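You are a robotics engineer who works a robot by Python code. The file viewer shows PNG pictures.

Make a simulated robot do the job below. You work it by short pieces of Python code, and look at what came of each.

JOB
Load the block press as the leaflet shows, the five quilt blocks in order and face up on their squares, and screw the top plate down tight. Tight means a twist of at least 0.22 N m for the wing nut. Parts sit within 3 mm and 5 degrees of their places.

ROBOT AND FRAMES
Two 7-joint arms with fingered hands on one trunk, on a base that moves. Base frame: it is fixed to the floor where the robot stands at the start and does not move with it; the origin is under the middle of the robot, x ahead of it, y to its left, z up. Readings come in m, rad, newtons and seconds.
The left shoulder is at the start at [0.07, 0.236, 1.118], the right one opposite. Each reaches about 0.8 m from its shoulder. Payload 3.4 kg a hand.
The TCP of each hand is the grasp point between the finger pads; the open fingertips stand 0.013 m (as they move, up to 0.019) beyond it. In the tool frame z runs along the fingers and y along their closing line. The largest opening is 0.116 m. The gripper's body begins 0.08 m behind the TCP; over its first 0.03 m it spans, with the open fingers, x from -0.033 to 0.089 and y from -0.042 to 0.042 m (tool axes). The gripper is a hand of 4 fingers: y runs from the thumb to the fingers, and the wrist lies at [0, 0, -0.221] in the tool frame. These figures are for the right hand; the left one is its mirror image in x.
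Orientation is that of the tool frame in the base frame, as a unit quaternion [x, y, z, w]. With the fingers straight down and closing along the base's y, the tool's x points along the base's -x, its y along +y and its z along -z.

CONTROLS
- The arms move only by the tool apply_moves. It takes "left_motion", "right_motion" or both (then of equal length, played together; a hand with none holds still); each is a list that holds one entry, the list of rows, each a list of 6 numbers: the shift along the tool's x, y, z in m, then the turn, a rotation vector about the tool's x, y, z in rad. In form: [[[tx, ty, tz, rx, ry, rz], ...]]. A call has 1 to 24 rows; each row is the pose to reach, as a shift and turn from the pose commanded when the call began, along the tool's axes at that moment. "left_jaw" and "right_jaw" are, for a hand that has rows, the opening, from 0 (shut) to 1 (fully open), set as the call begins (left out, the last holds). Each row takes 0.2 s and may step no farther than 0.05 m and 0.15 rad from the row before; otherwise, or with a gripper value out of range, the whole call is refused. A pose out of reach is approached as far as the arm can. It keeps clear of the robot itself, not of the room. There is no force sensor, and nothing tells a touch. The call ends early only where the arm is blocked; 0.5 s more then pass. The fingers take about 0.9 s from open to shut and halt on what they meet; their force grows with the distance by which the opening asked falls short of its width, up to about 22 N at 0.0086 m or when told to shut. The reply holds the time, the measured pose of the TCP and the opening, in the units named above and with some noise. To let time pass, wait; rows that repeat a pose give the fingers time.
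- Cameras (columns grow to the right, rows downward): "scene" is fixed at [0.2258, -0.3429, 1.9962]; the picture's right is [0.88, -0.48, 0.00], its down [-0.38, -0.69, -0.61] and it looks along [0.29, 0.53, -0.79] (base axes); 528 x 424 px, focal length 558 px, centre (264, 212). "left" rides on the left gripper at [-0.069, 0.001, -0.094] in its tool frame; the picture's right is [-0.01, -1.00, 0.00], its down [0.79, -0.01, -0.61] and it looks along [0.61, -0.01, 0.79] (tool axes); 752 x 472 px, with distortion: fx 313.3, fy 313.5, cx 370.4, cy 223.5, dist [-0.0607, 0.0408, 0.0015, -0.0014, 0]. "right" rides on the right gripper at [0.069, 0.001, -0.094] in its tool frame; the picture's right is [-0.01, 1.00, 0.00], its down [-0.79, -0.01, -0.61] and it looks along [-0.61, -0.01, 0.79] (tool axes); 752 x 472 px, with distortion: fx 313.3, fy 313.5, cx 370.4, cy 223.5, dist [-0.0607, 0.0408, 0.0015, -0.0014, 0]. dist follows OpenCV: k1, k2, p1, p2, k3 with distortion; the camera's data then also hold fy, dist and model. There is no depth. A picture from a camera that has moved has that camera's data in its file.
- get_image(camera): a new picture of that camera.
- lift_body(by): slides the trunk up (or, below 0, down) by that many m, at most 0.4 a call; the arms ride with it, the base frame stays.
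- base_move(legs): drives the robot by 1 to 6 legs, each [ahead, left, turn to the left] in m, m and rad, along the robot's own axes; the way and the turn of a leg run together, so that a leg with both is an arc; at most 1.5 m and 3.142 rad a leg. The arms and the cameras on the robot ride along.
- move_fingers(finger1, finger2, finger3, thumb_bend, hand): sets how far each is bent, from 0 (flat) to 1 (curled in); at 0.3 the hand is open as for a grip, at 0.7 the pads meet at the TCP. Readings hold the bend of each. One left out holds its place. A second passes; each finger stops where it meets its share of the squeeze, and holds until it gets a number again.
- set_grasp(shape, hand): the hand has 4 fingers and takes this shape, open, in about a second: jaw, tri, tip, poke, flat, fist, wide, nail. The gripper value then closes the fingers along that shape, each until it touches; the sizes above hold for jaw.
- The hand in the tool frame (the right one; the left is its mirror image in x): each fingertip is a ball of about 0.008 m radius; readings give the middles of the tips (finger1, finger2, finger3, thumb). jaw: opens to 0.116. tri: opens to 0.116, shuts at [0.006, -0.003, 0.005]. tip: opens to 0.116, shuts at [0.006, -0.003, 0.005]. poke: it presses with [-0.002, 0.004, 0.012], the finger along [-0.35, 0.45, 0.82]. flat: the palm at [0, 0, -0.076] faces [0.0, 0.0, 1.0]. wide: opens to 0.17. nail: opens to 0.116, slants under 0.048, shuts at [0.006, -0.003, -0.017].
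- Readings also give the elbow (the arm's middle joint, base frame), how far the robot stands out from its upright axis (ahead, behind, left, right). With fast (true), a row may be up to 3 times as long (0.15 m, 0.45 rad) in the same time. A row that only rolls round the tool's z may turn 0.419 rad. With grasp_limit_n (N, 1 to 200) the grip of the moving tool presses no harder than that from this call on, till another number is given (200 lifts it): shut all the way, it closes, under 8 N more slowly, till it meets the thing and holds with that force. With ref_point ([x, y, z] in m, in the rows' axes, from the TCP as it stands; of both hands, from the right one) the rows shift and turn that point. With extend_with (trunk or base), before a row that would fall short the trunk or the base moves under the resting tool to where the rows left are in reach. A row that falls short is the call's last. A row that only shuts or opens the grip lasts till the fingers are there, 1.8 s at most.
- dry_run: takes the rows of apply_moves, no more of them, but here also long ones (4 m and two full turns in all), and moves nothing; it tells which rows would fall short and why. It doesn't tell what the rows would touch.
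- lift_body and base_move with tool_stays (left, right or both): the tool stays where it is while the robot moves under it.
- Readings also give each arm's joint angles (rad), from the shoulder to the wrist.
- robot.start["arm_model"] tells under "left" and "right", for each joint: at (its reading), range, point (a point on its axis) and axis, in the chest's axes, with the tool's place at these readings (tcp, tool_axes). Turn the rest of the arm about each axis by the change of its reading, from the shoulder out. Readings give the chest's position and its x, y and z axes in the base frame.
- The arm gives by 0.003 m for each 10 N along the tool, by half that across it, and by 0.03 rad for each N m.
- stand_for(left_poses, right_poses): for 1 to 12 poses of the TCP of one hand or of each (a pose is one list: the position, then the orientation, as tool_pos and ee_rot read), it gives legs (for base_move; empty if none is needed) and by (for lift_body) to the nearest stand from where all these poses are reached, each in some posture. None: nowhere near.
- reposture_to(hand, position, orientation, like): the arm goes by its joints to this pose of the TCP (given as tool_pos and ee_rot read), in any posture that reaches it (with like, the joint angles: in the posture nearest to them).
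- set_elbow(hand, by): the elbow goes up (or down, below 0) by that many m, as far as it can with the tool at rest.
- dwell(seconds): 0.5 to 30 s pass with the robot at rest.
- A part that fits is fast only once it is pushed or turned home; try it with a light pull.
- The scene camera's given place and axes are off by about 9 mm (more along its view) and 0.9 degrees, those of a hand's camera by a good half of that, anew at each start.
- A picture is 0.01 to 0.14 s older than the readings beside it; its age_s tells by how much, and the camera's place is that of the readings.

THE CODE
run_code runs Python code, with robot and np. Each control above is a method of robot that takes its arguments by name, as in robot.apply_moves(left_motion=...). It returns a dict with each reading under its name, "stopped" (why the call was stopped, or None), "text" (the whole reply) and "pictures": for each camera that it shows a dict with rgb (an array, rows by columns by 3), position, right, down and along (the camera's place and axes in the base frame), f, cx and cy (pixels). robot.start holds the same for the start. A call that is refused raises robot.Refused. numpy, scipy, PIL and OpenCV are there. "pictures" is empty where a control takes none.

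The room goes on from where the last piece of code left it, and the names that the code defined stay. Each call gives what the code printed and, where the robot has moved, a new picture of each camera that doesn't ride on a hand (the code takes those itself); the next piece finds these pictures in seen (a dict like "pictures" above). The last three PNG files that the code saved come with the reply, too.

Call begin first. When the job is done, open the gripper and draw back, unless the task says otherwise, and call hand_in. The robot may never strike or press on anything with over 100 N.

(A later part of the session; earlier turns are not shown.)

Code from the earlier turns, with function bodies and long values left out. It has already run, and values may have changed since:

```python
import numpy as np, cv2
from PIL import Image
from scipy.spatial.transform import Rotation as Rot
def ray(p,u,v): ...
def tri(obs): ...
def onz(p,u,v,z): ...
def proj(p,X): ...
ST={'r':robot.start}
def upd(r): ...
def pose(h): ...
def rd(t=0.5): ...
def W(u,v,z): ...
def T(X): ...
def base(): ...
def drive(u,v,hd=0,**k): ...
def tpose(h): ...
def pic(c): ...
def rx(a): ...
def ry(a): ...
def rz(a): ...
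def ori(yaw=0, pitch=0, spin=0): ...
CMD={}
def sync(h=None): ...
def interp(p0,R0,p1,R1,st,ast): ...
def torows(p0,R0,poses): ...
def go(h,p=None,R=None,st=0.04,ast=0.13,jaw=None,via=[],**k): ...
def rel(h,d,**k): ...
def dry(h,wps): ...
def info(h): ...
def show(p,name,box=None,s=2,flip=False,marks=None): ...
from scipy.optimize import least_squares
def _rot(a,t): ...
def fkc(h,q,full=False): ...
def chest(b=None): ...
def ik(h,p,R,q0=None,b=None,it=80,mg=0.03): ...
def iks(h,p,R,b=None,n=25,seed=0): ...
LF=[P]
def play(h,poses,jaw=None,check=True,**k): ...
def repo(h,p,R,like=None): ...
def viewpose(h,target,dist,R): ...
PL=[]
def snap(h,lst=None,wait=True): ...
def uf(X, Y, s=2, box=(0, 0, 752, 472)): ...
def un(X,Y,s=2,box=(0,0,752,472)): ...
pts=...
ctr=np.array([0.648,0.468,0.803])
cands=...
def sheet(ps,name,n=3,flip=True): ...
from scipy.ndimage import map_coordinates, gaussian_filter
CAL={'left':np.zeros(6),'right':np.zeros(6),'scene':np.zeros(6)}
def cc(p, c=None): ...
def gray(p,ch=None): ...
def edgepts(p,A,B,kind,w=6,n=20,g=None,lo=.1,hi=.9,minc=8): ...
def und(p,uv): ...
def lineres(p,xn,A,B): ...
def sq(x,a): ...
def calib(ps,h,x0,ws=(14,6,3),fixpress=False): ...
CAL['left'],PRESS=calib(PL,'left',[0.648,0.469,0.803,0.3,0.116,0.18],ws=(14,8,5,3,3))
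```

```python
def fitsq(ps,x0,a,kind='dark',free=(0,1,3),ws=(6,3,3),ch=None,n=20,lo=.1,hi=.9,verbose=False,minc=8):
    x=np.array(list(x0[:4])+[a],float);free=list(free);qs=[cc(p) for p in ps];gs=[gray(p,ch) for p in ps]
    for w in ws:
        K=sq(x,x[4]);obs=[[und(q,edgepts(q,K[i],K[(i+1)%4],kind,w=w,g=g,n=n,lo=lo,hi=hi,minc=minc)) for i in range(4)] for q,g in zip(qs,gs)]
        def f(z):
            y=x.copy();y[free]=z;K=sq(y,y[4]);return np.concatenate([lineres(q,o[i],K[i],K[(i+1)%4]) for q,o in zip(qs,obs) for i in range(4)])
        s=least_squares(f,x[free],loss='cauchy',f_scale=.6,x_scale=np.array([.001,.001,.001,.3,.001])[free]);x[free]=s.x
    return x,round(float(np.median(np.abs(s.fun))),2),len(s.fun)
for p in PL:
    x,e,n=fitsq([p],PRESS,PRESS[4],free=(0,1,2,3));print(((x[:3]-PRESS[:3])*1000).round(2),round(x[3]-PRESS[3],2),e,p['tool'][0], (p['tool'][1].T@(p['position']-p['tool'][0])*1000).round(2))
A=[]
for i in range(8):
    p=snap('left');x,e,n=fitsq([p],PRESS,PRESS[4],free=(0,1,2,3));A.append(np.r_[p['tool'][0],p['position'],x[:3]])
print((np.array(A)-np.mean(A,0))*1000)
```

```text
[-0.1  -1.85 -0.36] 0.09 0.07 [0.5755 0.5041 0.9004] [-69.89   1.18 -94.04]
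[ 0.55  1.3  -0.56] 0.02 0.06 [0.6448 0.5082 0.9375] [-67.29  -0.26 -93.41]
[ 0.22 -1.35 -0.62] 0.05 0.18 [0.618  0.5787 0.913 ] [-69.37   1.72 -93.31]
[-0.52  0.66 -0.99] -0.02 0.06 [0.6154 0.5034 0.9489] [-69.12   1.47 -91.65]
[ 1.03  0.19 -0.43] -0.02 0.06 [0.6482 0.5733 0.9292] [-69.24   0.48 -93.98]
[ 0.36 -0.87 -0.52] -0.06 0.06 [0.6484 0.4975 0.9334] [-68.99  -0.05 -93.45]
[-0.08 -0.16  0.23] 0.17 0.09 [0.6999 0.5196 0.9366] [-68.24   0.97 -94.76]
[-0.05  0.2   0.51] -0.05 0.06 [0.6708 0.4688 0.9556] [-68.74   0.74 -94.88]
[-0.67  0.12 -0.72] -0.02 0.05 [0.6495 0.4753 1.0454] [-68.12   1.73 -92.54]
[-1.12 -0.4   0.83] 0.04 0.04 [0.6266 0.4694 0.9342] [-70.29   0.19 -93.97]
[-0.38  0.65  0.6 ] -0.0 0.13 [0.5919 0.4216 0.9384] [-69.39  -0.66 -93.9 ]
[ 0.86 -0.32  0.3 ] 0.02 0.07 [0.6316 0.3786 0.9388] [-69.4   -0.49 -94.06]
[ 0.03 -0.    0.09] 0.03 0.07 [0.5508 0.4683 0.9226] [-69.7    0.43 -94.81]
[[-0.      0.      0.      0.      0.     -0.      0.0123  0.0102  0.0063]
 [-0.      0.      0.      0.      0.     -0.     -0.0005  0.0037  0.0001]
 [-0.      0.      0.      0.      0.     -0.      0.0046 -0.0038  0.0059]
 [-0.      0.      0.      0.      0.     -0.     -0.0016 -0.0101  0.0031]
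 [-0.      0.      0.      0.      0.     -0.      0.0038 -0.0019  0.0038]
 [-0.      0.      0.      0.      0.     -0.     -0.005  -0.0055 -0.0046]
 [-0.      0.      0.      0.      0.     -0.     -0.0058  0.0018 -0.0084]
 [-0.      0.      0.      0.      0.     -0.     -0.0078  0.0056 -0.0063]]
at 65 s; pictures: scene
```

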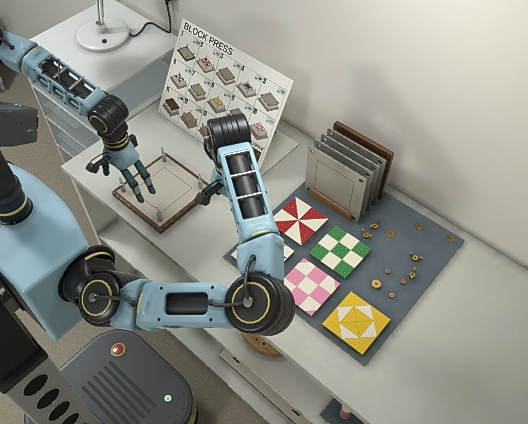

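```python
sync('left');go('left',(0.56,0.62,1.02),ori(-90,0,180))
def tips(h): return np.array(ST['r'][h+'_fingertips'])
def ft(h): r=ST['r'];print(r[h+'_shape'],'gap',r[h+'_finger_gap'],'bend',r[h+'_bend'],(tips(h)*1000).round(1).tolist())
def mf(h,a,b=None,c=None,d=None):
    if b is None: b=c=d=a
    return upd(robot.move_fingers(finger1=a,finger2=b,finger3=c,thumb_bend=d,hand=h))
def shape(h,s): return upd(robot.set_grasp(shape=s,hand=h))
def jaw(h,j,n=1,**k): return play(h,[CMD[h]]*n,jaw=j,check=False,**k)
HP=[]
for b in [0,0.05,0.1,0.15,0.2,0.5,0.7]:
    mf('left',b);ft('left')
    if b in(0,0.1,0.7):HP.append(pic('left'))
shape('left','wide');ft('left');HP.append(pic('left'))
for j in [0.85,0.7,0.6,0.3]:
    jaw('left',j);ft('left')
shape('left','nail');ft('left')
for j in [0.6,0.4,0.3,0.2,0.1,0]:
    jaw('left',j);ft('left')
    if j in(0.3,):HP.append(pic('left'))
shape('left','tip');ft('left')
for j in [0.3,0.1,0]:
    jaw('left',j);ft('left')
    if j in(0.1,):HP.append(pic('left'))
shape('left','jaw');ft('left')
def sheet(ps,name,n=3,flip=True,s=1):
    ims=[p['rgb'][::-1,::-1] if flip else p['rgb'] for p in ps]
    while len(ims)%n: ims.append(np.zeros_like(ims[0]))
    im=np.vstack([np.hstack(ims[i:i+n]) for i in range(0,len(ims),n)]);Image.fromarray(cv2.resize(im,None,fx=s,fy=s,interpolation=cv2.INTER_AREA)).save(name+'.png')
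sheet(HP,'a',s=.7)
```

```text
fingers gap 0.171 bend [0.0, 0.0, 0.0, 0.0] [[-19.1, 93.9, -12.8], [19.1, 91.8, -11.3], [18.4, -91.3, -11.5], [-19.0, -91.9, -11.8]]
fingers gap 0.165 bend [0.0, 0.05, 0.05, 0.0] [[-19.3, 92.1, -11.6], [19.7, 87.4, -7.1], [19.1, -87.5, -7.5], [-19.2, -88.7, -8.7]]
fingers gap 0.1538 bend [0.09, 0.1, 0.1, 0.07] [[-18.9, 84.9, -4.6], [18.7, 83.3, -4.9], [17.8, -83.9, -4.6], [-19.1, -84.1, -5.9]]
fingers gap 0.1442 bend [0.15, 0.15, 0.15, 0.17] [[-19.0, 79.9, -2.6], [19.0, 80.0, -2.6], [19.4, -79.8, -1.9], [-19.3, -79.5, -1.3]]
fingers gap 0.1359 bend [0.2, 0.2, 0.2, 0.1] [[-18.1, 74.7, 0.7], [19.4, 75.0, 0.1], [18.4, -75.6, 0.1], [-19.4, -76.2, 1.0]]
fingers gap 0.0763 bend [0.4, 0.39, 0.39, 0.45] [[-18.9, 52.1, 6.8], [18.8, 52.4, 7.6], [18.2, -51.6, 6.5], [-18.7, -39.6, 6.2]]
fingers gap 0.0039 bend [0.68, 0.67, 0.67, 0.7] [[-18.6, 11.0, 4.7], [19.7, 11.0, 4.8], [19.4, -10.9, 4.7], [-19.4, -8.2, 4.8]]
wide gap 0.1683 bend [0.01, 0.01, 0.01, 0.05] [[-19.3, 91.4, -11.2], [18.9, 90.9, -11.1], [19.2, -90.8, -10.9], [-19.3, -91.5, -11.9]]
wide gap 0.1436 bend [0.15, 0.15, 0.15, 0.31] [[-19.5, 79.8, -3.5], [17.9, 80.1, -4.2], [19.1, -80.0, -4.4], [-18.0, -79.5, -4.7]]
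wide gap 0.1176 bend [0.29, 0.29, 0.29, 0.29] [[-19.0, 66.5, 3.7], [18.9, 66.7, 3.9], [19.2, -66.2, 4.6], [-18.9, -67.0, 3.8]]
wide gap 0.1025 bend [0.37, 0.37, 0.37, 0.34] [[-19.2, 55.9, 6.3], [18.2, 56.6, 5.8], [20.1, -55.8, 6.0], [-19.0, -56.8, 6.3]]
wide gap 0.0506 bend [0.52, 0.53, 0.53, 0.53] [[-18.9, 34.9, 5.1], [19.7, 32.8, 5.1], [18.6, -33.0, 5.5], [-19.2, -34.3, 5.5]]
nail gap 0.1151 bend [0.31, 0.31, 0.31, 0.31] [[-19.2, 64.1, 5.2], [18.7, 65.1, 5.2], [19.4, -64.6, 4.8], [-19.2, -65.0, 4.5]]
nail gap 0.0702 bend [0.46, 0.46, 0.46, 0.48] [[-18.8, 42.7, 2.8], [18.9, 42.6, 3.0], [18.9, -42.4, 2.8], [-18.8, -42.7, 3.0]]
nail gap 0.0459 bend [0.6, 0.6, 0.6, 0.48] [[-19.4, 25.4, -13.8], [19.0, 26.4, -13.8], [18.6, -26.2, -13.4], [-18.7, -25.4, -14.7]]
nail gap 0.0341 bend [0.62, 0.62, 0.62, 0.48] [[-19.5, 25.0, -17.2], [18.7, 24.9, -17.9], [19.2, -25.0, -16.9], [-19.0, -24.8, -16.8]]
nail gap 0.0239 bend [0.67, 0.67, 0.67, 0.48] [[-18.7, 17.8, -18.3], [19.3, 18.6, -17.4], [18.9, -19.3, -18.0], [-19.4, -19.0, -17.7]]
nail gap 0.0124 bend [0.72, 0.72, 0.72, 0.48] [[-18.5, 13.3, -18.2], [18.8, 14.0, -17.9], [19.1, -14.0, -18.1], [-18.6, -14.3, -17.9]]
nail gap 0.0 bend [0.77, 0.77, 0.77, 0.56] [[-18.5, 6.0, -18.3], [19.4, 5.4, -18.0], [18.7, -4.6, -17.3], [-18.8, -4.2, -17.5]]
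tip gap 0.1139 bend [0.32, 0.32, 0.32, 0.31] [[-19.3, 63.3, 5.7], [19.3, 62.9, 6.1], [19.0, -63.2, 6.5], [-19.3, -62.6, 6.1]]
tip gap 0.0357 bend [0.58, 0.58, 0.58, 0.58] [[-18.9, 25.0, 3.1], [19.0, 25.2, 4.2], [19.0, -25.5, 4.1], [-18.5, -24.5, 3.5]]
tip gap 0.0117 bend [0.67, 0.67, 0.67, 0.66] [[-18.5, 12.0, 4.1], [18.4, 12.4, 3.8], [18.7, -13.1, 4.5], [-18.9, -12.7, 3.9]]
tip gap 0.0002 bend [0.71, 0.71, 0.71, 0.7] [[-19.0, 5.6, 3.9], [18.3, 5.2, 4.7], [19.1, -4.7, 3.9], [-18.7, -4.1, 4.1]]
jaw gap 0.1132 bend [0.36, 0.36, 0.36, 0.31] [[-18.5, 57.3, 7.4], [18.7, 57.7, 7.1], [18.4, -57.3, 7.0], [-18.5, -61.8, 6.5]]
at 96 s; pictures: scene, a.png
```

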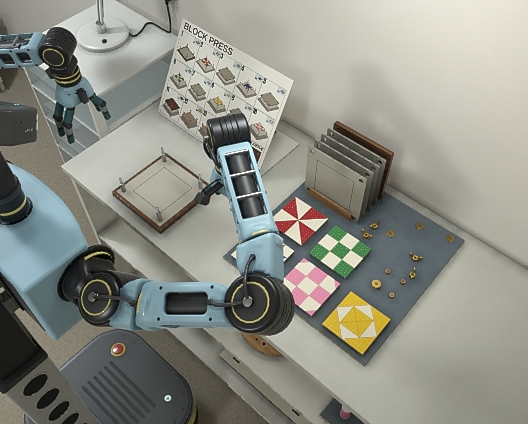

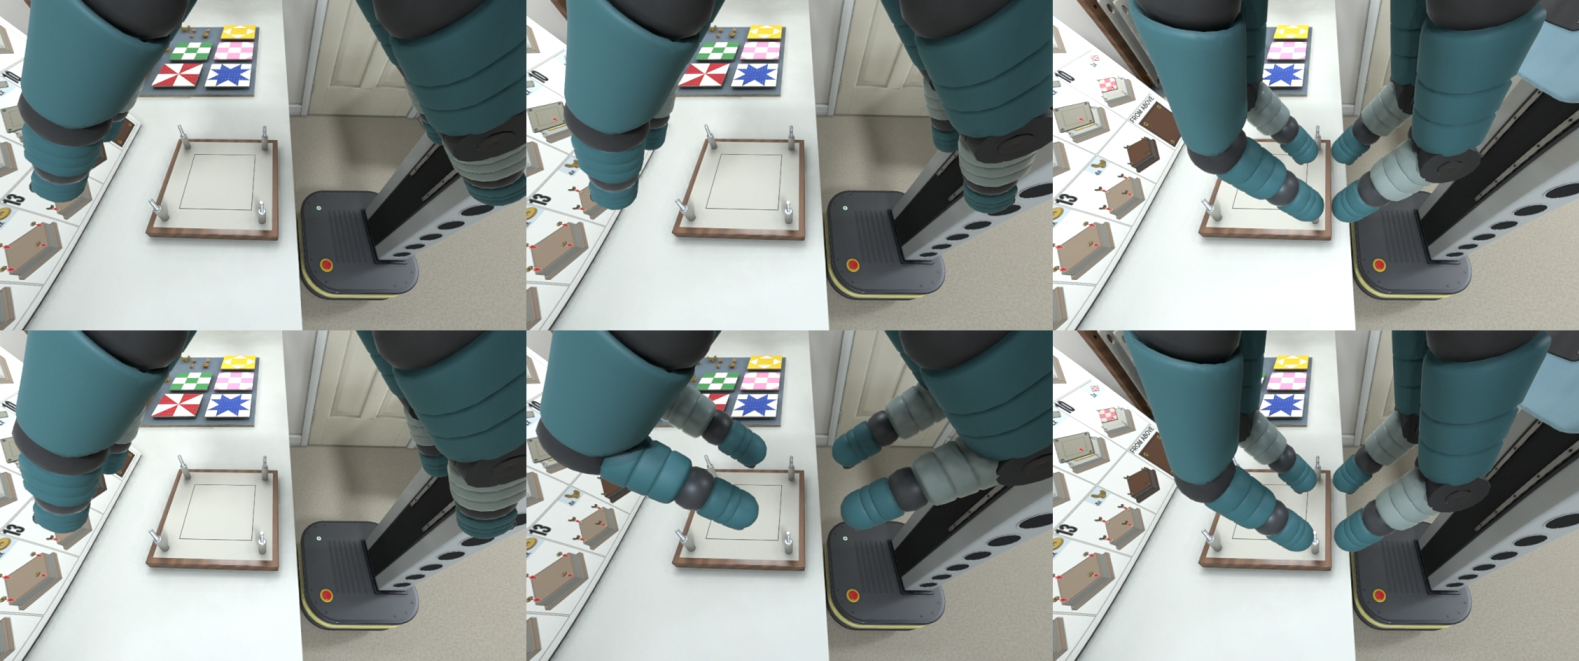

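```python
shape('left','wide');sync('left')
go('left',(0.58,0.66,1.12),ori(45,45,180),via=[((0.56,0.62,1.05),ori(0,0,180))]);A1=snap('left')
go('left',(0.62,0.54,1.12),ori(45,45,180));A2=snap('left')
sheet([A1,A2],'a',n=2);info('left')
```

```text
left pos [0.6156 0.5383 1.1195] err [-4.362 -1.697 -0.5  ] roterr [ 0.13 -0.12 -0.13] gap 0.1693 q [2.555, 0.59, -1.929, 2.171, 1.707, -1.806, 0.548] elb [0.413 0.724 1.313] chest 1.118
at 104 s; pictures: scene, a.png
```

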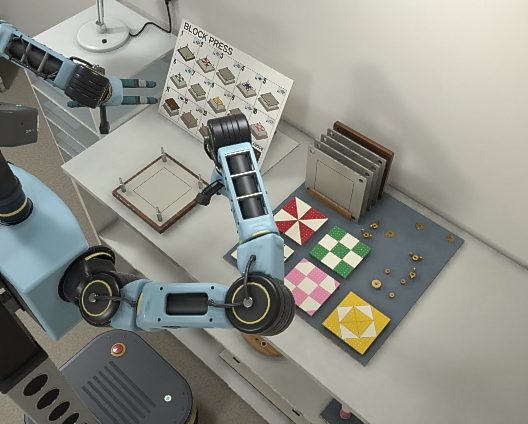

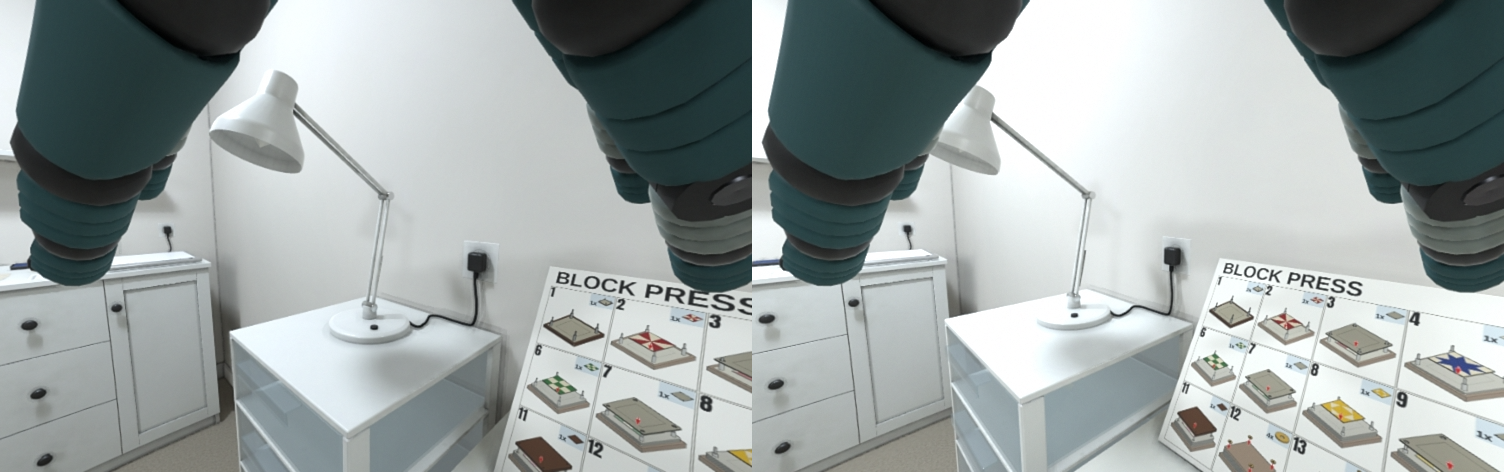

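```python
def t2(a,b): return tri([(cc(A1),*uf(*a,s=1)),(cc(A2),*uf(b[0]-752,b[1],s=1))])
for n,a,b in [('cab near',(347,434),(1020,400)),('cab fl',(230,331),(946,318)),('shade',(301,170),(998,173)),('elbow',(386,196),(1088,195)),('leaf tl',(550,266),(1220,258))]: print(n,t2(a,b))
print(tri([(cc(LF[0]),*uf(1338,818)),(cc(PL[2]),*uf(804,143))]),tri([(cc(LF[0]),*uf(384,794)),(cc(PL[2]),*uf(113,519))]))
p=cc(PL[1]);print([onz(p,*uf(*a),0.782) for a in [(90,880),(1400,912)]])
```

```text
cab near (array([0.6889, 0.8299, 0.8782]), [0.0006, 0.0006])
cab fl (array([0.6925, 1.205 , 0.8871]), [0.0004, 0.0004])
shade (array([0.7489, 1.0084, 1.1855]), [0.0006, 0.0006])
elbow (array([0.9528, 1.0275, 1.1513]), [0.0, 0.0])
leaf tl (array([1.0009, 0.727 , 1.0417]), [0.0005, 0.0005])
(array([0.8534, 0.3095, 0.7779]), [0.0, 0.0]) (array([0.8511, 0.7266, 0.7911]), [0.0005, 0.0005])
[array([0.5236, 0.777 , 0.782 ]), array([0.5153, 0.2777, 0.782 ])]
at 104 s; pictures: none, as the robot has not moved
```

```python
sync('left');go('left',(0.47,0.68,1.05),ori(0,0,180));info('left')
drive(0.2,0.56);sync();info('left');info('right')
shape('right','wide')
PR=[];ctr=PRESS[:3]
cands=[(ori(45,-20),.27),(ori(90,0),.28),(ori(90,-25),.25),(ori(135,-10),.27),(ori(170,-30),.27),(ori(90,-37),.36),(ori(0,-30),.25),(ori(-40,-10),.27),(ori(-80,-5),.28),(ori(0,0),.27),(ori(0,-20),.32)]
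for R,d in cands:
    p,R=viewpose('right',ctr,d,R)
    try:
        sync('right');go('right',p,R);P=snap('right',PR);print('ok',p,ST['r']['right_joint angles'])
    except RuntimeError as e: print('skip',p)
```

```text
left pos [0.474  0.6797 1.0514] err [ 4.0443 -0.3444  1.4   ] roterr [-0.32  0.17  0.04] gap 0.1693 q [1.93, 1.658, -1.299, 2.396, 2.047, -2.002, -0.723] elb [0.274 0.865 1.131] chest 1.125
base [0.2026 0.556  0.1108]
left pos [0.4735 0.8844 1.0507] err [0. 0. 0.] roterr [0. 0. 0.] gap 0.1693 q [1.932, 1.658, -1.299, 2.396, 2.047, -2.004, -0.723] elb [0.274 1.069 1.132] chest 1.124
right pos [0.5778 0.3242 1.0703] err [0. 0. 0.] roterr [0. 0. 0.] gap 0.1158 q [2.14, 1.093, -1.642, 2.053, -1.131, 1.827, 2.578] elb [0.399 0.091 1.204] chest 1.124
ok [0.6114 0.4381 0.943 ] [1.799, 0.482, -1.751, 1.7, -1.243, 1.787, 1.981]
ok [0.6465 0.3715 0.9253] [1.759, 0.894, -1.71, 1.932, -1.466, 1.543, 1.023]
ok [0.6465 0.4416 0.9272] [1.813, 0.332, -1.843, 1.667, -1.478, 1.778, 1.281]
ok [0.6984 0.4222 0.9322] [1.792, 0.597, -1.751, 1.735, -1.564, 1.541, 0.339]
ok [0.6687 0.4705 0.9493] [1.895, 0.597, -1.817, 2.136, -1.899, 1.445, 0.169]
ok [0.6465 0.4679 1.041 ] [2.253, 0.005, -2.089, 1.424, -1.066, 1.868, 1.107]
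ok [0.6249 0.4726 0.9295] [2.004, 0.265, -2.22, 1.363, -0.634, 1.55, 2.34]
ok [0.5884 0.5203 0.9322] [2.508, 0.096, -2.501, 1.887, -0.351, 0.859, 3.025]
right hand would fall short: row 2, 3, 4, 5, 6 (row 2: joint 3, 7 at its end (1 is at the shoulder); short by 0.009 m and 0.14 rad; another posture of the arm reaches the last pose; with extend_with the robot looks for a place from which the rows are in reach)
right fingertips at the last pose, as now bent (base frame): [[0.472, 0.806, 0.95], [0.491, 0.773, 0.947], [0.326, 0.679, 0.947], [0.308, 0.712, 0.949]]
skip [0.6288 0.5627 0.9337]
ok [0.5495 0.4726 0.9173] [2.632, 0.178, -2.503, 2.197, -0.677, 0.728, 2.635]
ok [0.5811 0.4726 0.9906] [2.382, 0.342, -2.299, 1.744, -0.536, 1.384, 2.433]
at 135 s; pictures: scene
```

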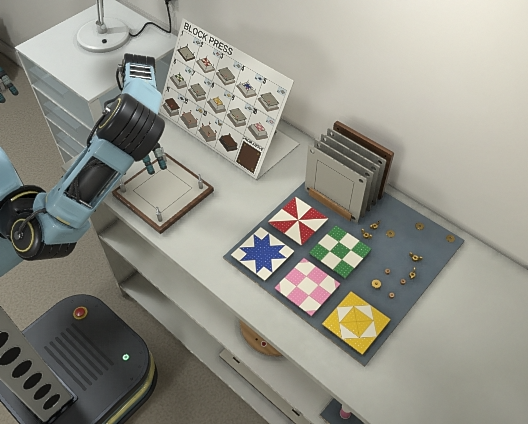

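```python
for h,L in(('left',PL),('right',PR)):
    d=np.array([p['tool'][1].T@(p['position']-p['tool'][0]) for p in L]);print(h,d.mean(0)*1000,d.std(0)*1000)
    Cs=[p['tool'][1].T@np.c_[p['right'],p['down'],p['along']] for p in L];Cm=Rot.from_matrix(Cs).mean();print(Cm.as_matrix().T,np.degrees((Rot.from_matrix(Cs)*Cm.inv()).as_rotvec()).std(0))
CAL['right'],PRESS_R=calib(PR,'right',PRESS,ws=(14,8,5,3))
print(PRESS)
```

```text
left [-69.0593   0.5716 -93.7504] [0.7727 0.7807 0.8771]
[[-0.0092 -1.     -0.0007]
 [ 0.7953 -0.0069 -0.6062]
 [ 0.6062 -0.0061  0.7953]] [0.072  0.0959 0.0959]
right [ 69.6851   1.8186 -94.1798] [1.8076 1.1385 1.0179]
[[-0.0087  1.      0.0001]
 [-0.7946 -0.0069 -0.6071]
 [-0.6071 -0.0053  0.7946]] [0.0919 0.0653 0.086 ]
14 [-6.2991  7.4001  0.2731] [-0.2744  0.3674 -0.5144] [0.6448 0.4734 0.7986 0.4778 0.1155 0.1814] [0.66, 1.23, 0.23, 0.9, 0.24, 0.22, 0.24, 0.79, 0.32, 0.19]
8 [-6.3809  7.3782  0.2733] [-0.2747  0.3752 -0.3234] [0.6448 0.4734 0.7986 0.29   0.1155 0.1814] [0.66, 1.26, 0.24, 0.8, 0.25, 0.22, 0.25, 0.82, 0.33, 0.25]
5 [-6.3812  7.378   0.2754] [-0.2747  0.3753 -0.3236] [0.6448 0.4734 0.7986 0.2901 0.1155 0.1814] [0.66, 1.26, 0.24, 0.8, 0.25, 0.22, 0.25, 0.82, 0.33, 0.25]
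3 [-6.3359  7.436   0.1589] [-0.268   0.3686 -0.4109] [0.6448 0.4734 0.7986 0.3766 0.1156 0.1811] [0.45, 0.74, 0.16, 0.67, 0.22, 0.16, 0.25, 0.74, 0.18, 0.23]
[ 0.6455  0.4736  0.7976 -1.0481  0.1158  0.1814]
at 135 s; pictures: none, as the robot has not moved
```

```python
for p,R in [((0.60,0.36,0.98),ori(0,-10)),((0.55,0.28,1.02),ori(0,-10)),((0.58,0.55,1.0),ori(0,-10)),((0.70,0.47,0.97),ori(0,0)),((0.66,0.47,0.96),ori(0,15)),((0.53,0.40,0.98),ori(90,-10)),((0.74,0.40,0.98),ori(90,-10)),((0.64,0.50,0.97),ori(90,0)),((0.64,0.25,1.0),ori(90,-10)),((0.64,0.32,0.9),ori(90,25))]:
    try:
        sync('right');go('right',p,R);P=snap('right',PR);print('ok',p)
    except RuntimeError as e: print('skip',p)
CAL['right'],PRESS_R=calib(PR,'right',PRESS_R,ws=(8,5,3))
```

```text
ok (0.6, 0.36, 0.98)
ok (0.55, 0.28, 1.02)
ok (0.58, 0.55, 1.0)
ok (0.7, 0.47, 0.97)
ok (0.66, 0.47, 0.96)
ok (0.53, 0.4, 0.98)
ok (0.74, 0.4, 0.98)
ok (0.64, 0.5, 0.97)
ok (0.64, 0.25, 1.0)
ok (0.64, 0.32, 0.9)
8 [-4.007   6.6382  0.6808] [-0.5099 -0.0977  0.4848] [ 0.6448  0.4735  0.8006 -0.5599  0.1146  0.1811] [0.6, 0.98, 0.24, 1.17, 0.37, 0.81, 0.43, 0.86, 0.6, 0.08, 0.24, 0.42, 0.41, 0.57, 1.42, 0.15, 0.78, 0.78, 0.41, 0.79]
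5 [-4.0157  6.6356  0.6899] [-0.5101 -0.0961  0.4852] [ 0.6448  0.4735  0.8006 -0.563   0.1146  0.1811] [0.6, 0.97, 0.24, 1.17, 0.37, 0.81, 0.43, 0.86, 0.63, 0.08, 0.23, 0.43, 0.42, 0.56, 1.43, 0.15, 0.8, 0.78, 0.41, 0.78]
3 [-3.9957  6.7089  0.6676] [-0.495  -0.0992  0.4806] [ 0.6448  0.4735  0.8006 -0.561   0.1146  0.1797] [0.47, 0.68, 0.24, 0.7, 0.26, 0.69, 0.34, 0.67, 0.33, 0.08, 0.16, 0.34, 0.31, 0.39, 1.3, 0.16, 0.61, 0.71, 0.36, 0.7]
at 157 s; pictures: scene
```

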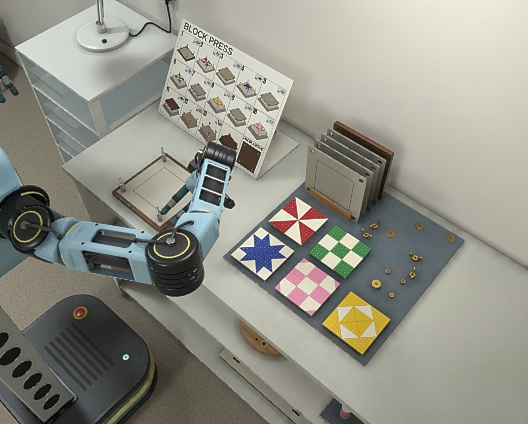

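```python
from scipy.sparse import lil_matrix
CAMP={'left':np.array([-0.0691,0.0009,-0.0939]),'right':np.array([0.0691,0.0009,-0.0939])}
CAMR={}
for h,L in(('left',PL),('right',PR)):
    d=np.array([p['tool'][1].T@(p['position']-p['tool'][0]) for p in L]);print(h,np.median(d,0)*1000,d.std(0)*1000)
    CAMR[h]=Rot.from_matrix([p['tool'][1].T@np.c_[p['right'],p['down'],p['along']] for p in L]).mean().as_matrix()
for p in PR: print(((p['tool'][1].T@(p['position']-p['tool'][0])-CAMP['right'])*1000).round(1),end=' ')
def avgcam(p):
    if p['cam']=='scene' or p.get('avg'): return p
    h=p['cam'];tp,tR=p['tool'];C=np.c_[p['right'],p['down'],p['along']]
    Cm=Rot.from_matrix([C,tR@CAMR[h]]).mean().as_matrix();pos=(p['position']+tp+tR@CAMP[h])/2
    p['position']=pos;p['right'],p['down'],p['along']=Cm.T;R=Cm@CAMR[h].T;p['tool']=(pos-R@CAMP[h],R);p['avg']=True;return p
for p in PL+PR+LF: avgcam(p)
_pic=pic
def pic(c): return avgcam(_pic(c))
ALL=PL+PR;OBS=[]
for p in ALL:
    q=cc(p);x,e,n=fitsq([p],PRESS_R,0.115,free=(0,1,2,3),ws=(6,3));L=[]
    for j,(a,kind) in enumerate([(0.115,'dark'),(0.18,'edge')]):
        K=sq(x,a)
        for i in range(4): L.append((j,i,und(p,edgepts(q,K[i],K[(i+1)%4],kind,w=2,lo=.1 if j==0 else .2,hi=.9 if j==0 else .8,n=12))))
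    OBS.append(L)
def bundle():
    N=len(ALL)
    def f(z):
        xx=z[12:18];KK=[sq(xx,xx[4]),sq(xx,xx[5])];r=[]
        for k,(p,L) in enumerate(zip(ALL,OBS)):
            e=z[18+6*k:24+6*k];q=cc(p,(z[:6] if p['cam']=='left' else z[6:12])+e)
            a=np.concatenate([lineres(q,xn,KK[j][i],KK[j][(i+1)%4])/(.2 if j==0 else .4) for j,i,xn in L]);a=np.sign(a)*np.sqrt(np.log1p(a*a))
            r.append(np.r_[a,e[:3]/.0006,e[3:]/.001])
        f.ln=[len(a) for a in r]
        return np.concatenate(r+[z[:3]/.004,z[3:6]/.007,z[6:9]/.004,z[9:12]/.007])
    z0=np.r_[CAL['left'],CAL['right'],PRESS_R,np.zeros(6*N)];m=len(f(z0));S=lil_matrix((m,len(z0)),dtype=int);S[:,:18]=1;o=0
    for k,l in enumerate(f.ln): S[o:o+l,18+6*k:24+6*k]=1;o+=l
    sc=np.full(len(z0),.001);sc[15]=.2
    from scipy.optimize._numdiff import approx_derivative
    s=least_squares(f,z0,jac=lambda z:approx_derivative(f,z,sparsity=S,method='2-point',abs_step=1e-7).toarray(),x_scale=sc,max_nfev=40)
    sd=np.sqrt(np.diag(np.linalg.inv(s.jac.T@s.jac)))
    return s.x,sd
z,sd=bundle()
print();print(z[:3]*1000,np.degrees(z[3:6]),sd[:3]*1000,np.degrees(sd[3:6]));print(z[6:9]*1000,np.degrees(z[9:12]),sd[6:9]*1000,np.degrees(sd[9:12]));print(z[12:18],sd[12:18]);E=z[18:].reshape(-1,6);print(E.std(0)*1000)
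```

```text
left [-69.2421   0.4764 -93.9661] [0.7727 0.7807 0.8771]
right [ 69.4926   1.9373 -93.9944] [1.6197 0.9178 1.0421]
[ 2.1  1.4 -0.3] [-1.7  1.9 -1. ] [-1.   1.8  0.3] [0.2 1.6 1.2] [-1.4 -0.2 -1.8] [-0.3  1.3 -1.6] [0.2 1.5 1.4] [ 1.1 -1.9 -0.2] [ 4.4  1.5 -0.9] [2.3 0.1 0.2] [0.8 0.2 1.2] [2.  1.5 0.2] [ 2.6 -0.3 -0.2] [ 2.6  0.3 -1.1] [ 0.7  0.7 -1.4] [-1.9  0.1  1.4] [ 0.5  1.6 -1.1] [-0.4  0.9  1.5] [-0.7  1.1  0.6] [ 0.   0.4 -0. ] 
[ 3.2327 -3.3391  3.084 ] [ 0.2971  0.0105 -0.0516] [0.2765 0.2949 0.5533] [0.0321 0.0449 0.0666]
[-3.6569  6.9383 -0.1742] [-0.4318 -0.167   0.4517] [0.2407 0.2887 0.55  ] [0.0281 0.0423 0.0632]
[ 0.6457  0.4733  0.8001 -0.5614  0.1151  0.1804] [0.0001 0.0001 0.0005 0.0696 0.0002 0.0003]
[0.4322 0.3704 0.398  0.3537 0.4086 0.5363]
at 157 s; pictures: none, as the robot has not moved
```

```python
CAL['left']=z[:6].copy();CAL['right']=z[6:12].copy();PRESS=z[12:18].copy()
for k,p in enumerate(ALL):
    q=cc(p,CAL[p['cam']]+E[k]);p.update(q)
for k,v in pts.items():
    o=[(PL[i],*uf(*x)) for i,x in enumerate(v) if x]
    if len(o)>1:X,e=tri(o);print(k,(rz(-PRESS[3])@(X-PRESS[:3])*1000).round(1),e)
def circ(c,r,n=40,R=np.eye(3)): t=np.linspace(0,2*np.pi,n);return np.array(c)+np.c_[r*np.cos(t),r*np.sin(t),0*t]@R.T
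def crop(p,X,half=30,s=6,curves=[],flip=True,pts=[]):
    q=cc(p);u,v=proj(q,X)[0] if len(X)==3 else X;u=int(round(u));v=int(round(v));hx,hy=(half,half) if np.isscalar(half) else half
    M=np.array([[s,0,s*(hx-u)+(s-1)/2],[0,s,s*(hy-v)+(s-1)/2]],float)
    im=cv2.warpAffine(p['rgb'],M,(int(2*hx*s),int(2*hy*s)),flags=cv2.INTER_CUBIC)
    for c in curves:
        w=proj(q,np.array(c))@M[:,:2].T+M[:,2];cv2.polylines(im,[np.round(w*16).astype(np.int32)],False,(255,0,255),1,cv2.LINE_AA,4)
    for c in pts:
        w=proj(q,np.array(c))[0]@M[:,:2].T+M[:,2];cv2.drawMarker(im,(int(round(w[0])),int(round(w[1]))),(0,255,0),cv2.MARKER_CROSS,9,1)
    return np.ascontiguousarray(im[::-1,::-1]) if flip else im
def save(ims,name='a',n=4):
    ims=list(ims)
    while len(ims)%n and len(ims)>n: ims.append(np.zeros_like(ims[0]))
    Image.fromarray(np.vstack([np.hstack(ims[i:i+n]) for i in range(0,len(ims),n)])).save(name+'.png')
def posts(x=None): return sq(PRESS if x is None else x,0.15)
ims=[]
for p in [PL[4],PR[-1]]:
    for c in posts():
        ims.append(crop(p,c+[0,0,.03],(25,40),6,[circ(c,.005),circ(c+[0,0,.031],.005),circ(c+[0,0,.055],.003)]))
save(ims)
```

```text
sq bl [57.6 57.2 -0.3] [0.0001, 0.0001, 0.0001]
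sq br [ 57.8 -58.2  -0.9] [0.0002, 0.0002, 0.0003]
sq fl [-57.5  57.5   0.6] [0.0003, 0.0002, 0.0001]
sq fr [-57.7 -57.4   0.5] [0.0001, 0.0001]
wood bl [99.1 99.  -1.9] [0.0002, 0.0006, 0.0004]
wood fl [-98.9  98.9   0.3] [0.0002, 0.0003, 0.0005]
wood fr [-99.  -99.   -0.7] [0.0002, 0.0002]
pap bl [89.3 89.9  0.8] [0.0003, 0.0002, 0.0002]
pap fl [-90.2  89.5   0.8] [0.0003, 0.0004, 0.0002]
top bl [75.3 74.8 54.4] [0.0003, 0.0001, 0.0002]
top br [ 74.  -74.1  55.7] [0.0001, 0.0001]
top fl [-74.9  75.1  55.6] [0.0001, 0.0001, 0.0]
top fr [-75.3 -75.3  54.9] [0.0005, 0.0005]
sh bl [75.7 74.8 29.8] [0.0001, 0.0003, 0.0002]
sh fl [-75.2  75.   31.9] [0.0001, 0.0001, 0.0002]
at 157 s; pictures: a.png
```

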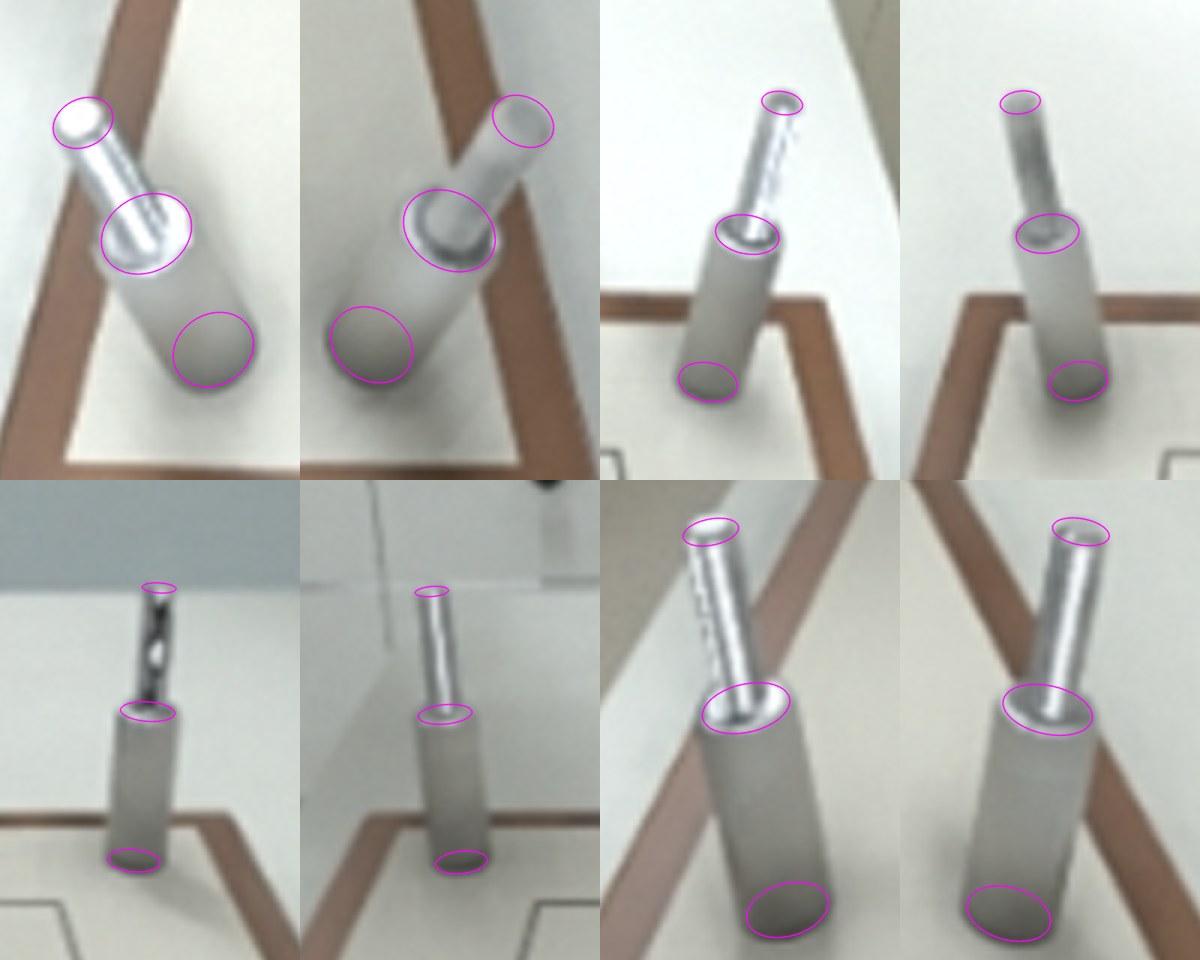

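```python
sync('right');go('right',(0.62,0.32,1.02),ori(0,0),via=[((0.64,0.32,1.0),ori(80,10))]);info('right')
drive(0.23,0.30);sync();info('right')
RK=[]
for p,R in [((0.76,0.10,0.95),ori(0,25)),((0.78,-0.04,0.99),ori(30,15)),((0.72,0.05,0.99),ori(0,-15))]:
    sync('right');go('right',p,R);P=snap('right',RK);info('right')
for i in range(3): show(RK[i],'abc'[i],flip=True)
```

```text
right pos [0.6198 0.32   1.0183] err [-0.1717  0.0049 -1.7   ] roterr [ 0.23 -0.04 -0.42] gap 0.17 q [2.428, 0.976, -2.19, 1.983, -1.115, 1.513, 2.424] elb [0.398 0.104 1.245] chest 1.124
base [0.2313 0.315  0.4546]
right pos [0.6524 0.0805 1.0172] err [0. 0. 0.] roterr [0. 0. 0.] gap 0.17 q [2.426, 0.976, -2.19, 1.983, -1.115, 1.513, 2.421] elb [ 0.433 -0.134  1.242] chest 1.124
right pos [0.7573 0.1018 0.9518] err [-2.7015  1.8297  1.8   ] roterr [ 0.1  -0.13  0.2 ] gap 0.17 q [2.162, 0.93, -2.162, 2.004, -1.691, 1.108, 2.651] elb [ 0.464 -0.124  1.213] chest 1.124
right pos [ 0.7827 -0.0397  0.9902] err [2.7252 0.2979 0.2   ] roterr [-0.13  0.27 -0.28] gap 0.17 q [2.124, 1.094, -2.058, 1.511, -1.29, 1.342, 1.415] elb [ 0.438 -0.151  1.192] chest 1.124
right pos [0.7202 0.0479 0.9907] err [ 0.2035 -2.1376  0.7   ] roterr [0.11 0.04 0.2 ] gap 0.17 q [2.112, 0.74, -2.129, 1.4, -1.021, 1.7, 2.108] elb [ 0.499 -0.083  1.221] chest 1.122
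at 169 s; pictures: scene, a.png, b.png, c.png
```

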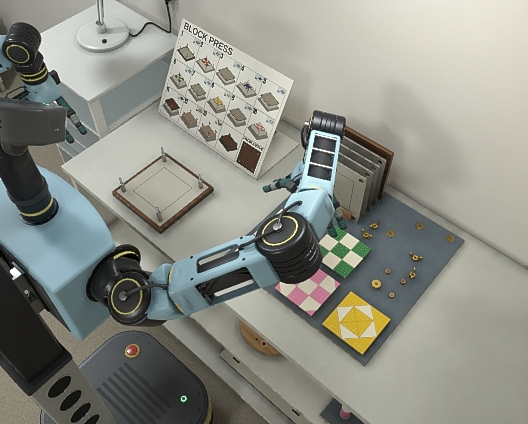

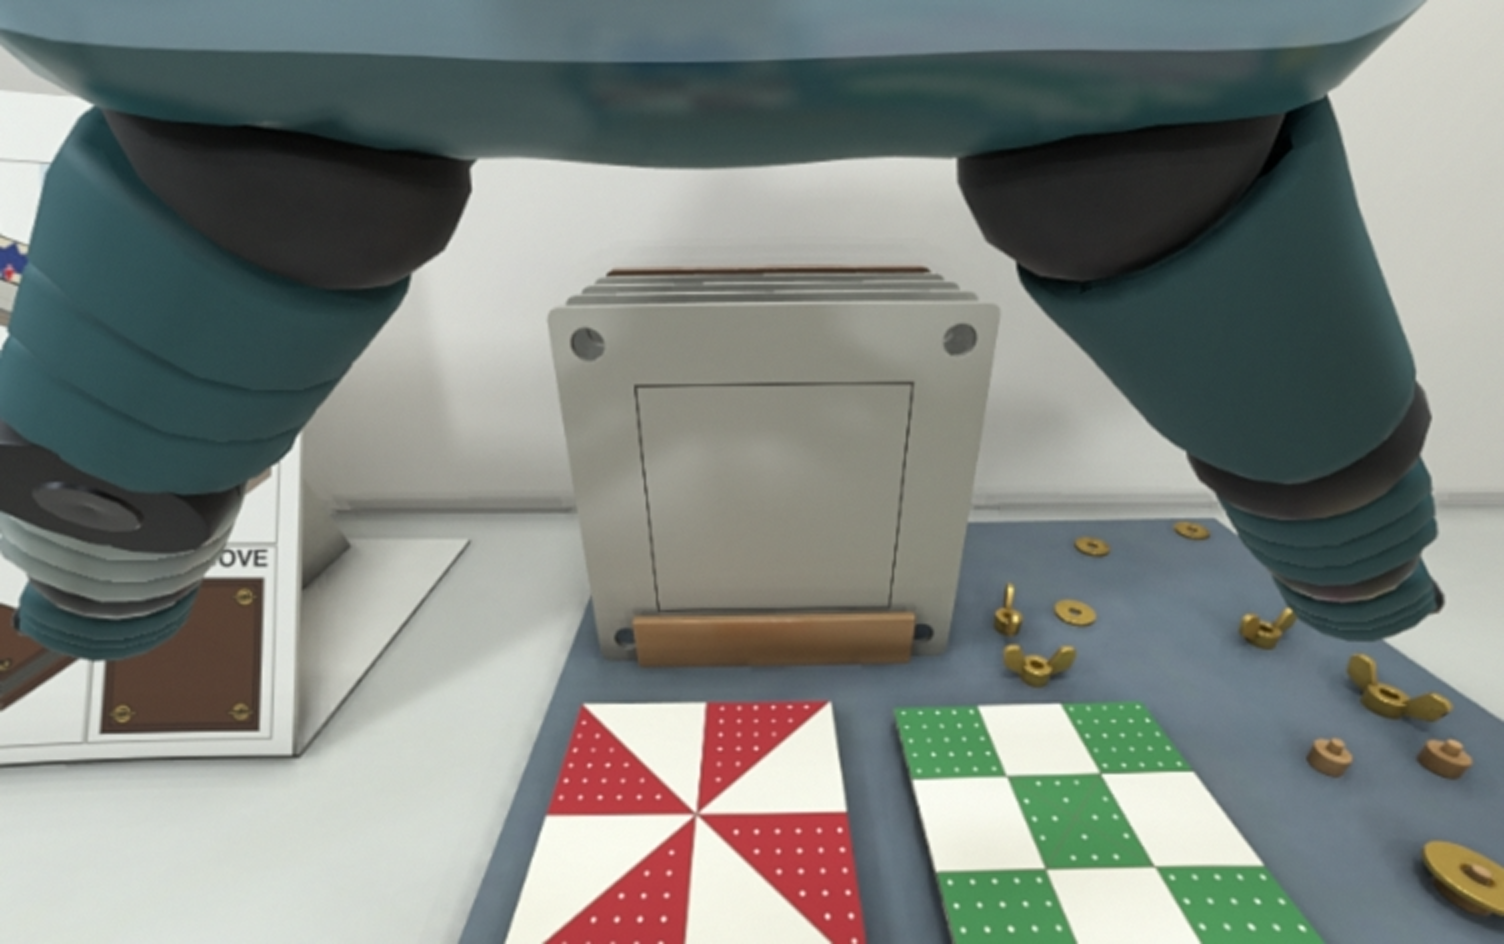

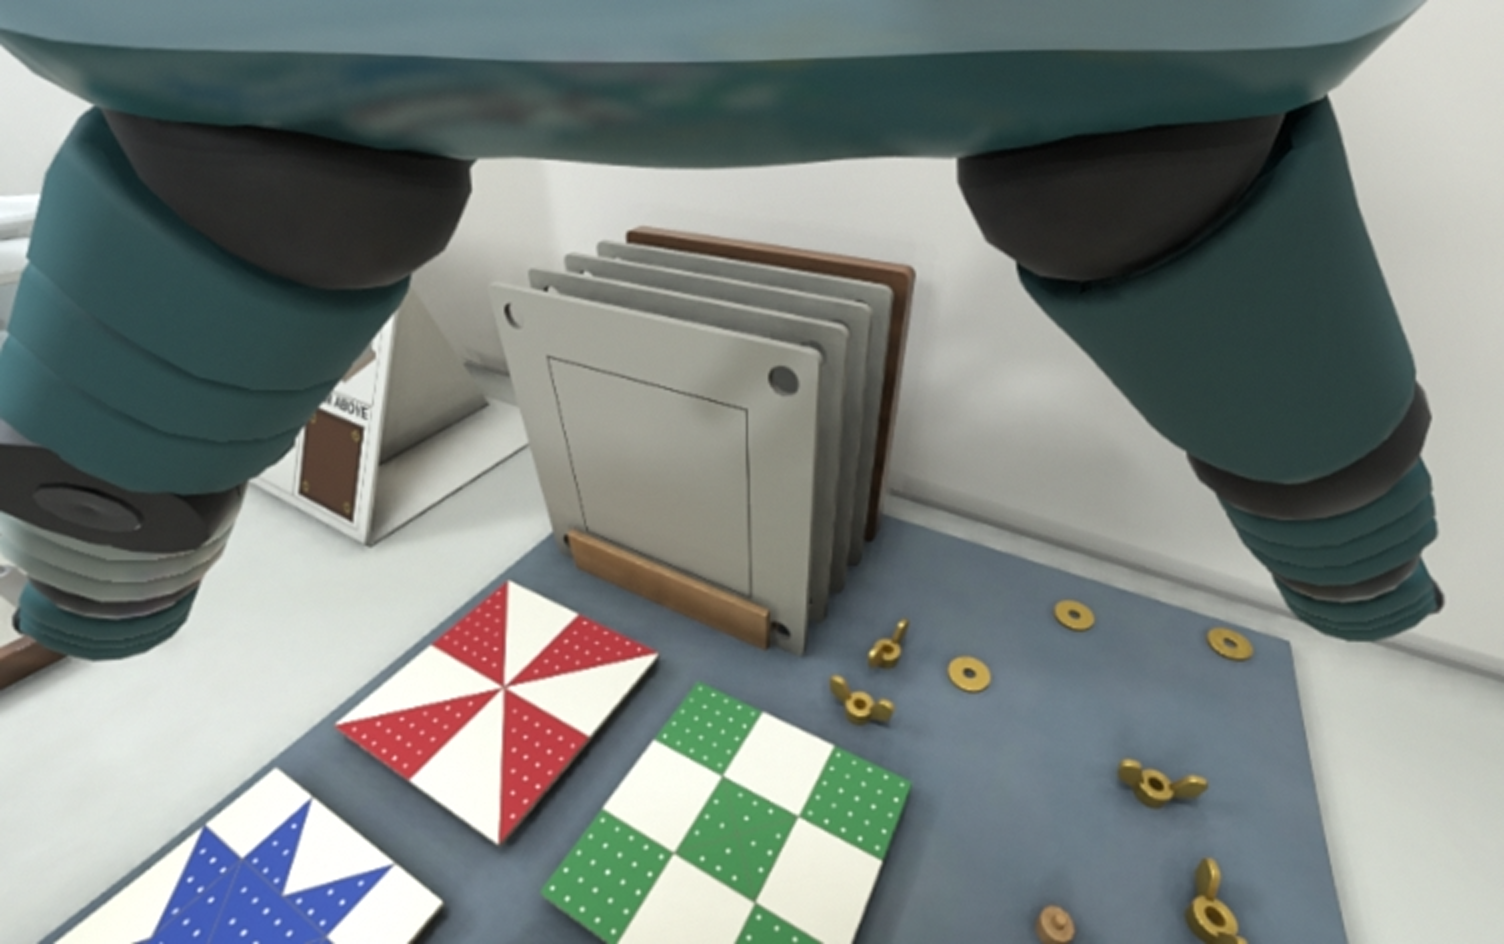

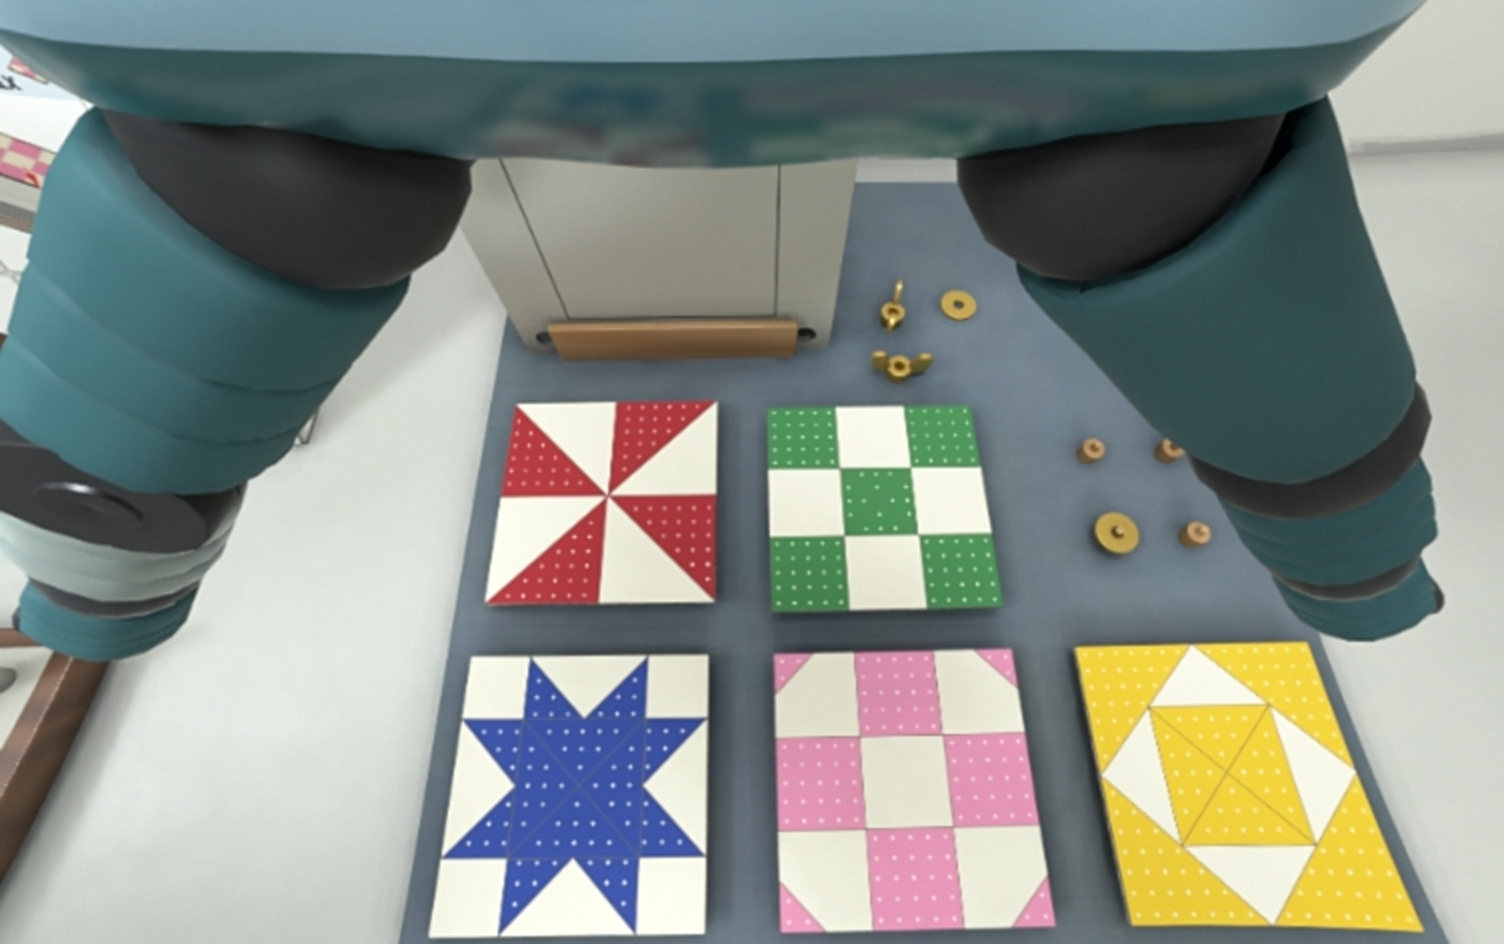

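```python
def trif(ps,xs,s=2): 
    X,e=tri([(cc(p),*uf(*x,s=s)) for p,x in zip(ps,xs) if x]);return X,e
D={'card tl':[(549,308),(492,284)],'card tr':[(1000,304),(822,349)],'hole tl':[(588,343),(513,316)],'hole tr':[(960,339),(783,380)],'card br':[(947,654),(805,654),(829,346)],
'sq tl':[(636,385),(548,357)],'sq tr':[(913,382),(747,409)],'rail tl':[(633,617),(568,535),(548,325)],'rail tr':[(914,614),(767,612),(797,323)],'rail br':[(910,661),(766,648),(794,357)],
'plate tl':[(607,272),(627,232)],'plate tr':[(930,270),(912,271)],
'red bl':[(583,704),(509,581),(517,404)],'red br':[(831,702),(657,653),(717,401)],'red c':[(696,814),(505,686),(608,495)],'red fr':[None,(499,842),(715,601)],
'gr bl':[(895,708),(698,683),(767,408)],'gr br':[(1143,703),(911,782),(972,406)],
'w1':[(1075,612),(969,674),(958,305)],'w2':[(1092,546),(1074,615)],'w3':[(1191,530),(1230,643)],'w4':[(1480,872),None,(1118,531)],
'n1':[(1035,666),(860,704),(899,366)],'n2':[(1008,617),(888,651),(893,312)],'n3':[(1265,630),(1154,784)],'n4':[(1388,694),(1213,915)],'peg':[(1333,742),(1058,921),(1094,446)],
'mat br':[(1214,519),(1289,641)],'leaf':[(296,755),(368,545)],'leaf foot':[(470,540),None,None]}
for k,v in D.items():
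    if sum(x is not None for x in v)>1: print(k,*trif(RK,v))
```

```text
card tl [0.912  0.1813 0.9669] [0.0013, 0.0013]
card tr [0.9127 0.0019 0.9677] [0.0003, 0.0003]
hole tl [0.9082 0.1666 0.9539] [0.0009, 0.0009]
hole tr [0.9095 0.0168 0.9536] [0.0007, 0.0007]
card br [0.9112 0.0011 0.7888] [0.0006, 0.0003, 0.0004]
sq tl [0.9092 0.149  0.9356] [0.0012, 0.0012]
sq tr [0.9099 0.034  0.9357] [0.0008, 0.0008]
rail tl [0.9056 0.1618 0.8177] [0.0018, 0.0032, 0.0015]
rail tr [0.906  0.0223 0.8182] [0.0008, 0.0007, 0.0001]
rail br [0.9039 0.0222 0.7897] [0.0004, 0.0003, 0.0006]
plate tl [1.0175 0.1806 0.9668] [0.0013, 0.0013]
plate tr [1.0229 0.0021 0.9664] [0.0001, 0.0001]
red bl [0.868  0.1811 0.7982] [0.0009, 0.001, 0.0001]
red br [0.8664 0.0674 0.8004] [0.0003, 0.0007, 0.0004]
red c [0.8115 0.1245 0.7985] [0.0004, 0.0003, 0.0001]
red fr [0.754  0.0668 0.7997] [0.0002, 0.0002]
gr bl [0.8624 0.0389 0.7991] [0.0009, 0.0013, 0.0006]
gr br [ 0.8618 -0.0746  0.8003] [0.0004, 0.0003, 0.0006]
w1 [ 0.9413 -0.0817  0.7896] [0.0007, 0.0009, 0.0003]
w2 [ 1.0121 -0.126   0.7894] [0.0007, 0.0007]
w3 [ 1.0319 -0.2072  0.7889] [0.0006, 0.0006]
w4 [ 0.7861 -0.1396  0.8026] [0.0001, 0.0001]
n1 [ 0.8927 -0.0382  0.7947] [0.0006, 0.0006, 0.0002]
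n2 [ 0.9321 -0.0388  0.7942] [0.0008, 0.0012, 0.0004]
n3 [ 0.9144 -0.1708  0.7966] [0.0003, 0.0003]
n4 [ 0.8679 -0.1919  0.7971] [0.0004, 0.0004]
peg [ 0.8361 -0.1395  0.8011] [0.0015, 0.0014, 0.0007]
mat br [ 1.0519 -0.2378  0.7864] [0.0003, 0.0003]
leaf [0.8544 0.313  0.781 ] [0.0008, 0.0008]
at 169 s; pictures: none, as the robot has not moved
```

```python
sync();shape('right','jaw')
go('right',(0.56,0.22,1.0),ori(0,0));info('right')
# left camera looks along -v at the right hand, whose closing line is turned to u
go('right',(0.56,0.22,1.0),ori(90,0));info('right')
shape('left','wide')
p,R=viewpose('left',np.array([0.56,0.24,1.04]),0.27,ori(-90,45,180));print(p)
print(dry('left',[((0.5,0.55,1.05),ori(-45,20,180)),(p,R)]))
```

```text
right pos [0.5584 0.2164 0.9958] err [-1.622  -3.6277 -4.2   ] roterr [-0.29 -0.3   0.04] gap 0.1157 q [2.367, 0.672, -1.991, 2.248, -1.021, 1.316, 2.951] elb [ 0.476 -0.068  1.283] chest 1.124
right pos [0.5584 0.2207 0.9978] err [-1.6292  0.7381 -2.2   ] roterr [-0.06 -0.32 -0.05] gap 0.1157 q [2.149, 0.716, -1.778, 2.239, -1.127, 1.456, 1.461] elb [ 0.496 -0.077  1.241] chest 1.124
[0.5609 0.3925 1.0569]
left hand would fall short: row 1, 2 (row 1: joint 4 at its end (1 is at the shoulder); short by 0.05 m and 0.471 rad; another posture of the arm reaches the last pose; with extend_with the robot looks for a place from which the rows are in reach)
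left fingertips at the last pose, as now bent (base frame): [[0.297, 0.55, 1.052], [0.306, 0.525, 1.079], [0.482, 0.589, 1.079], [0.473, 0.615, 1.053]]
at 176 s; pictures: scene
```

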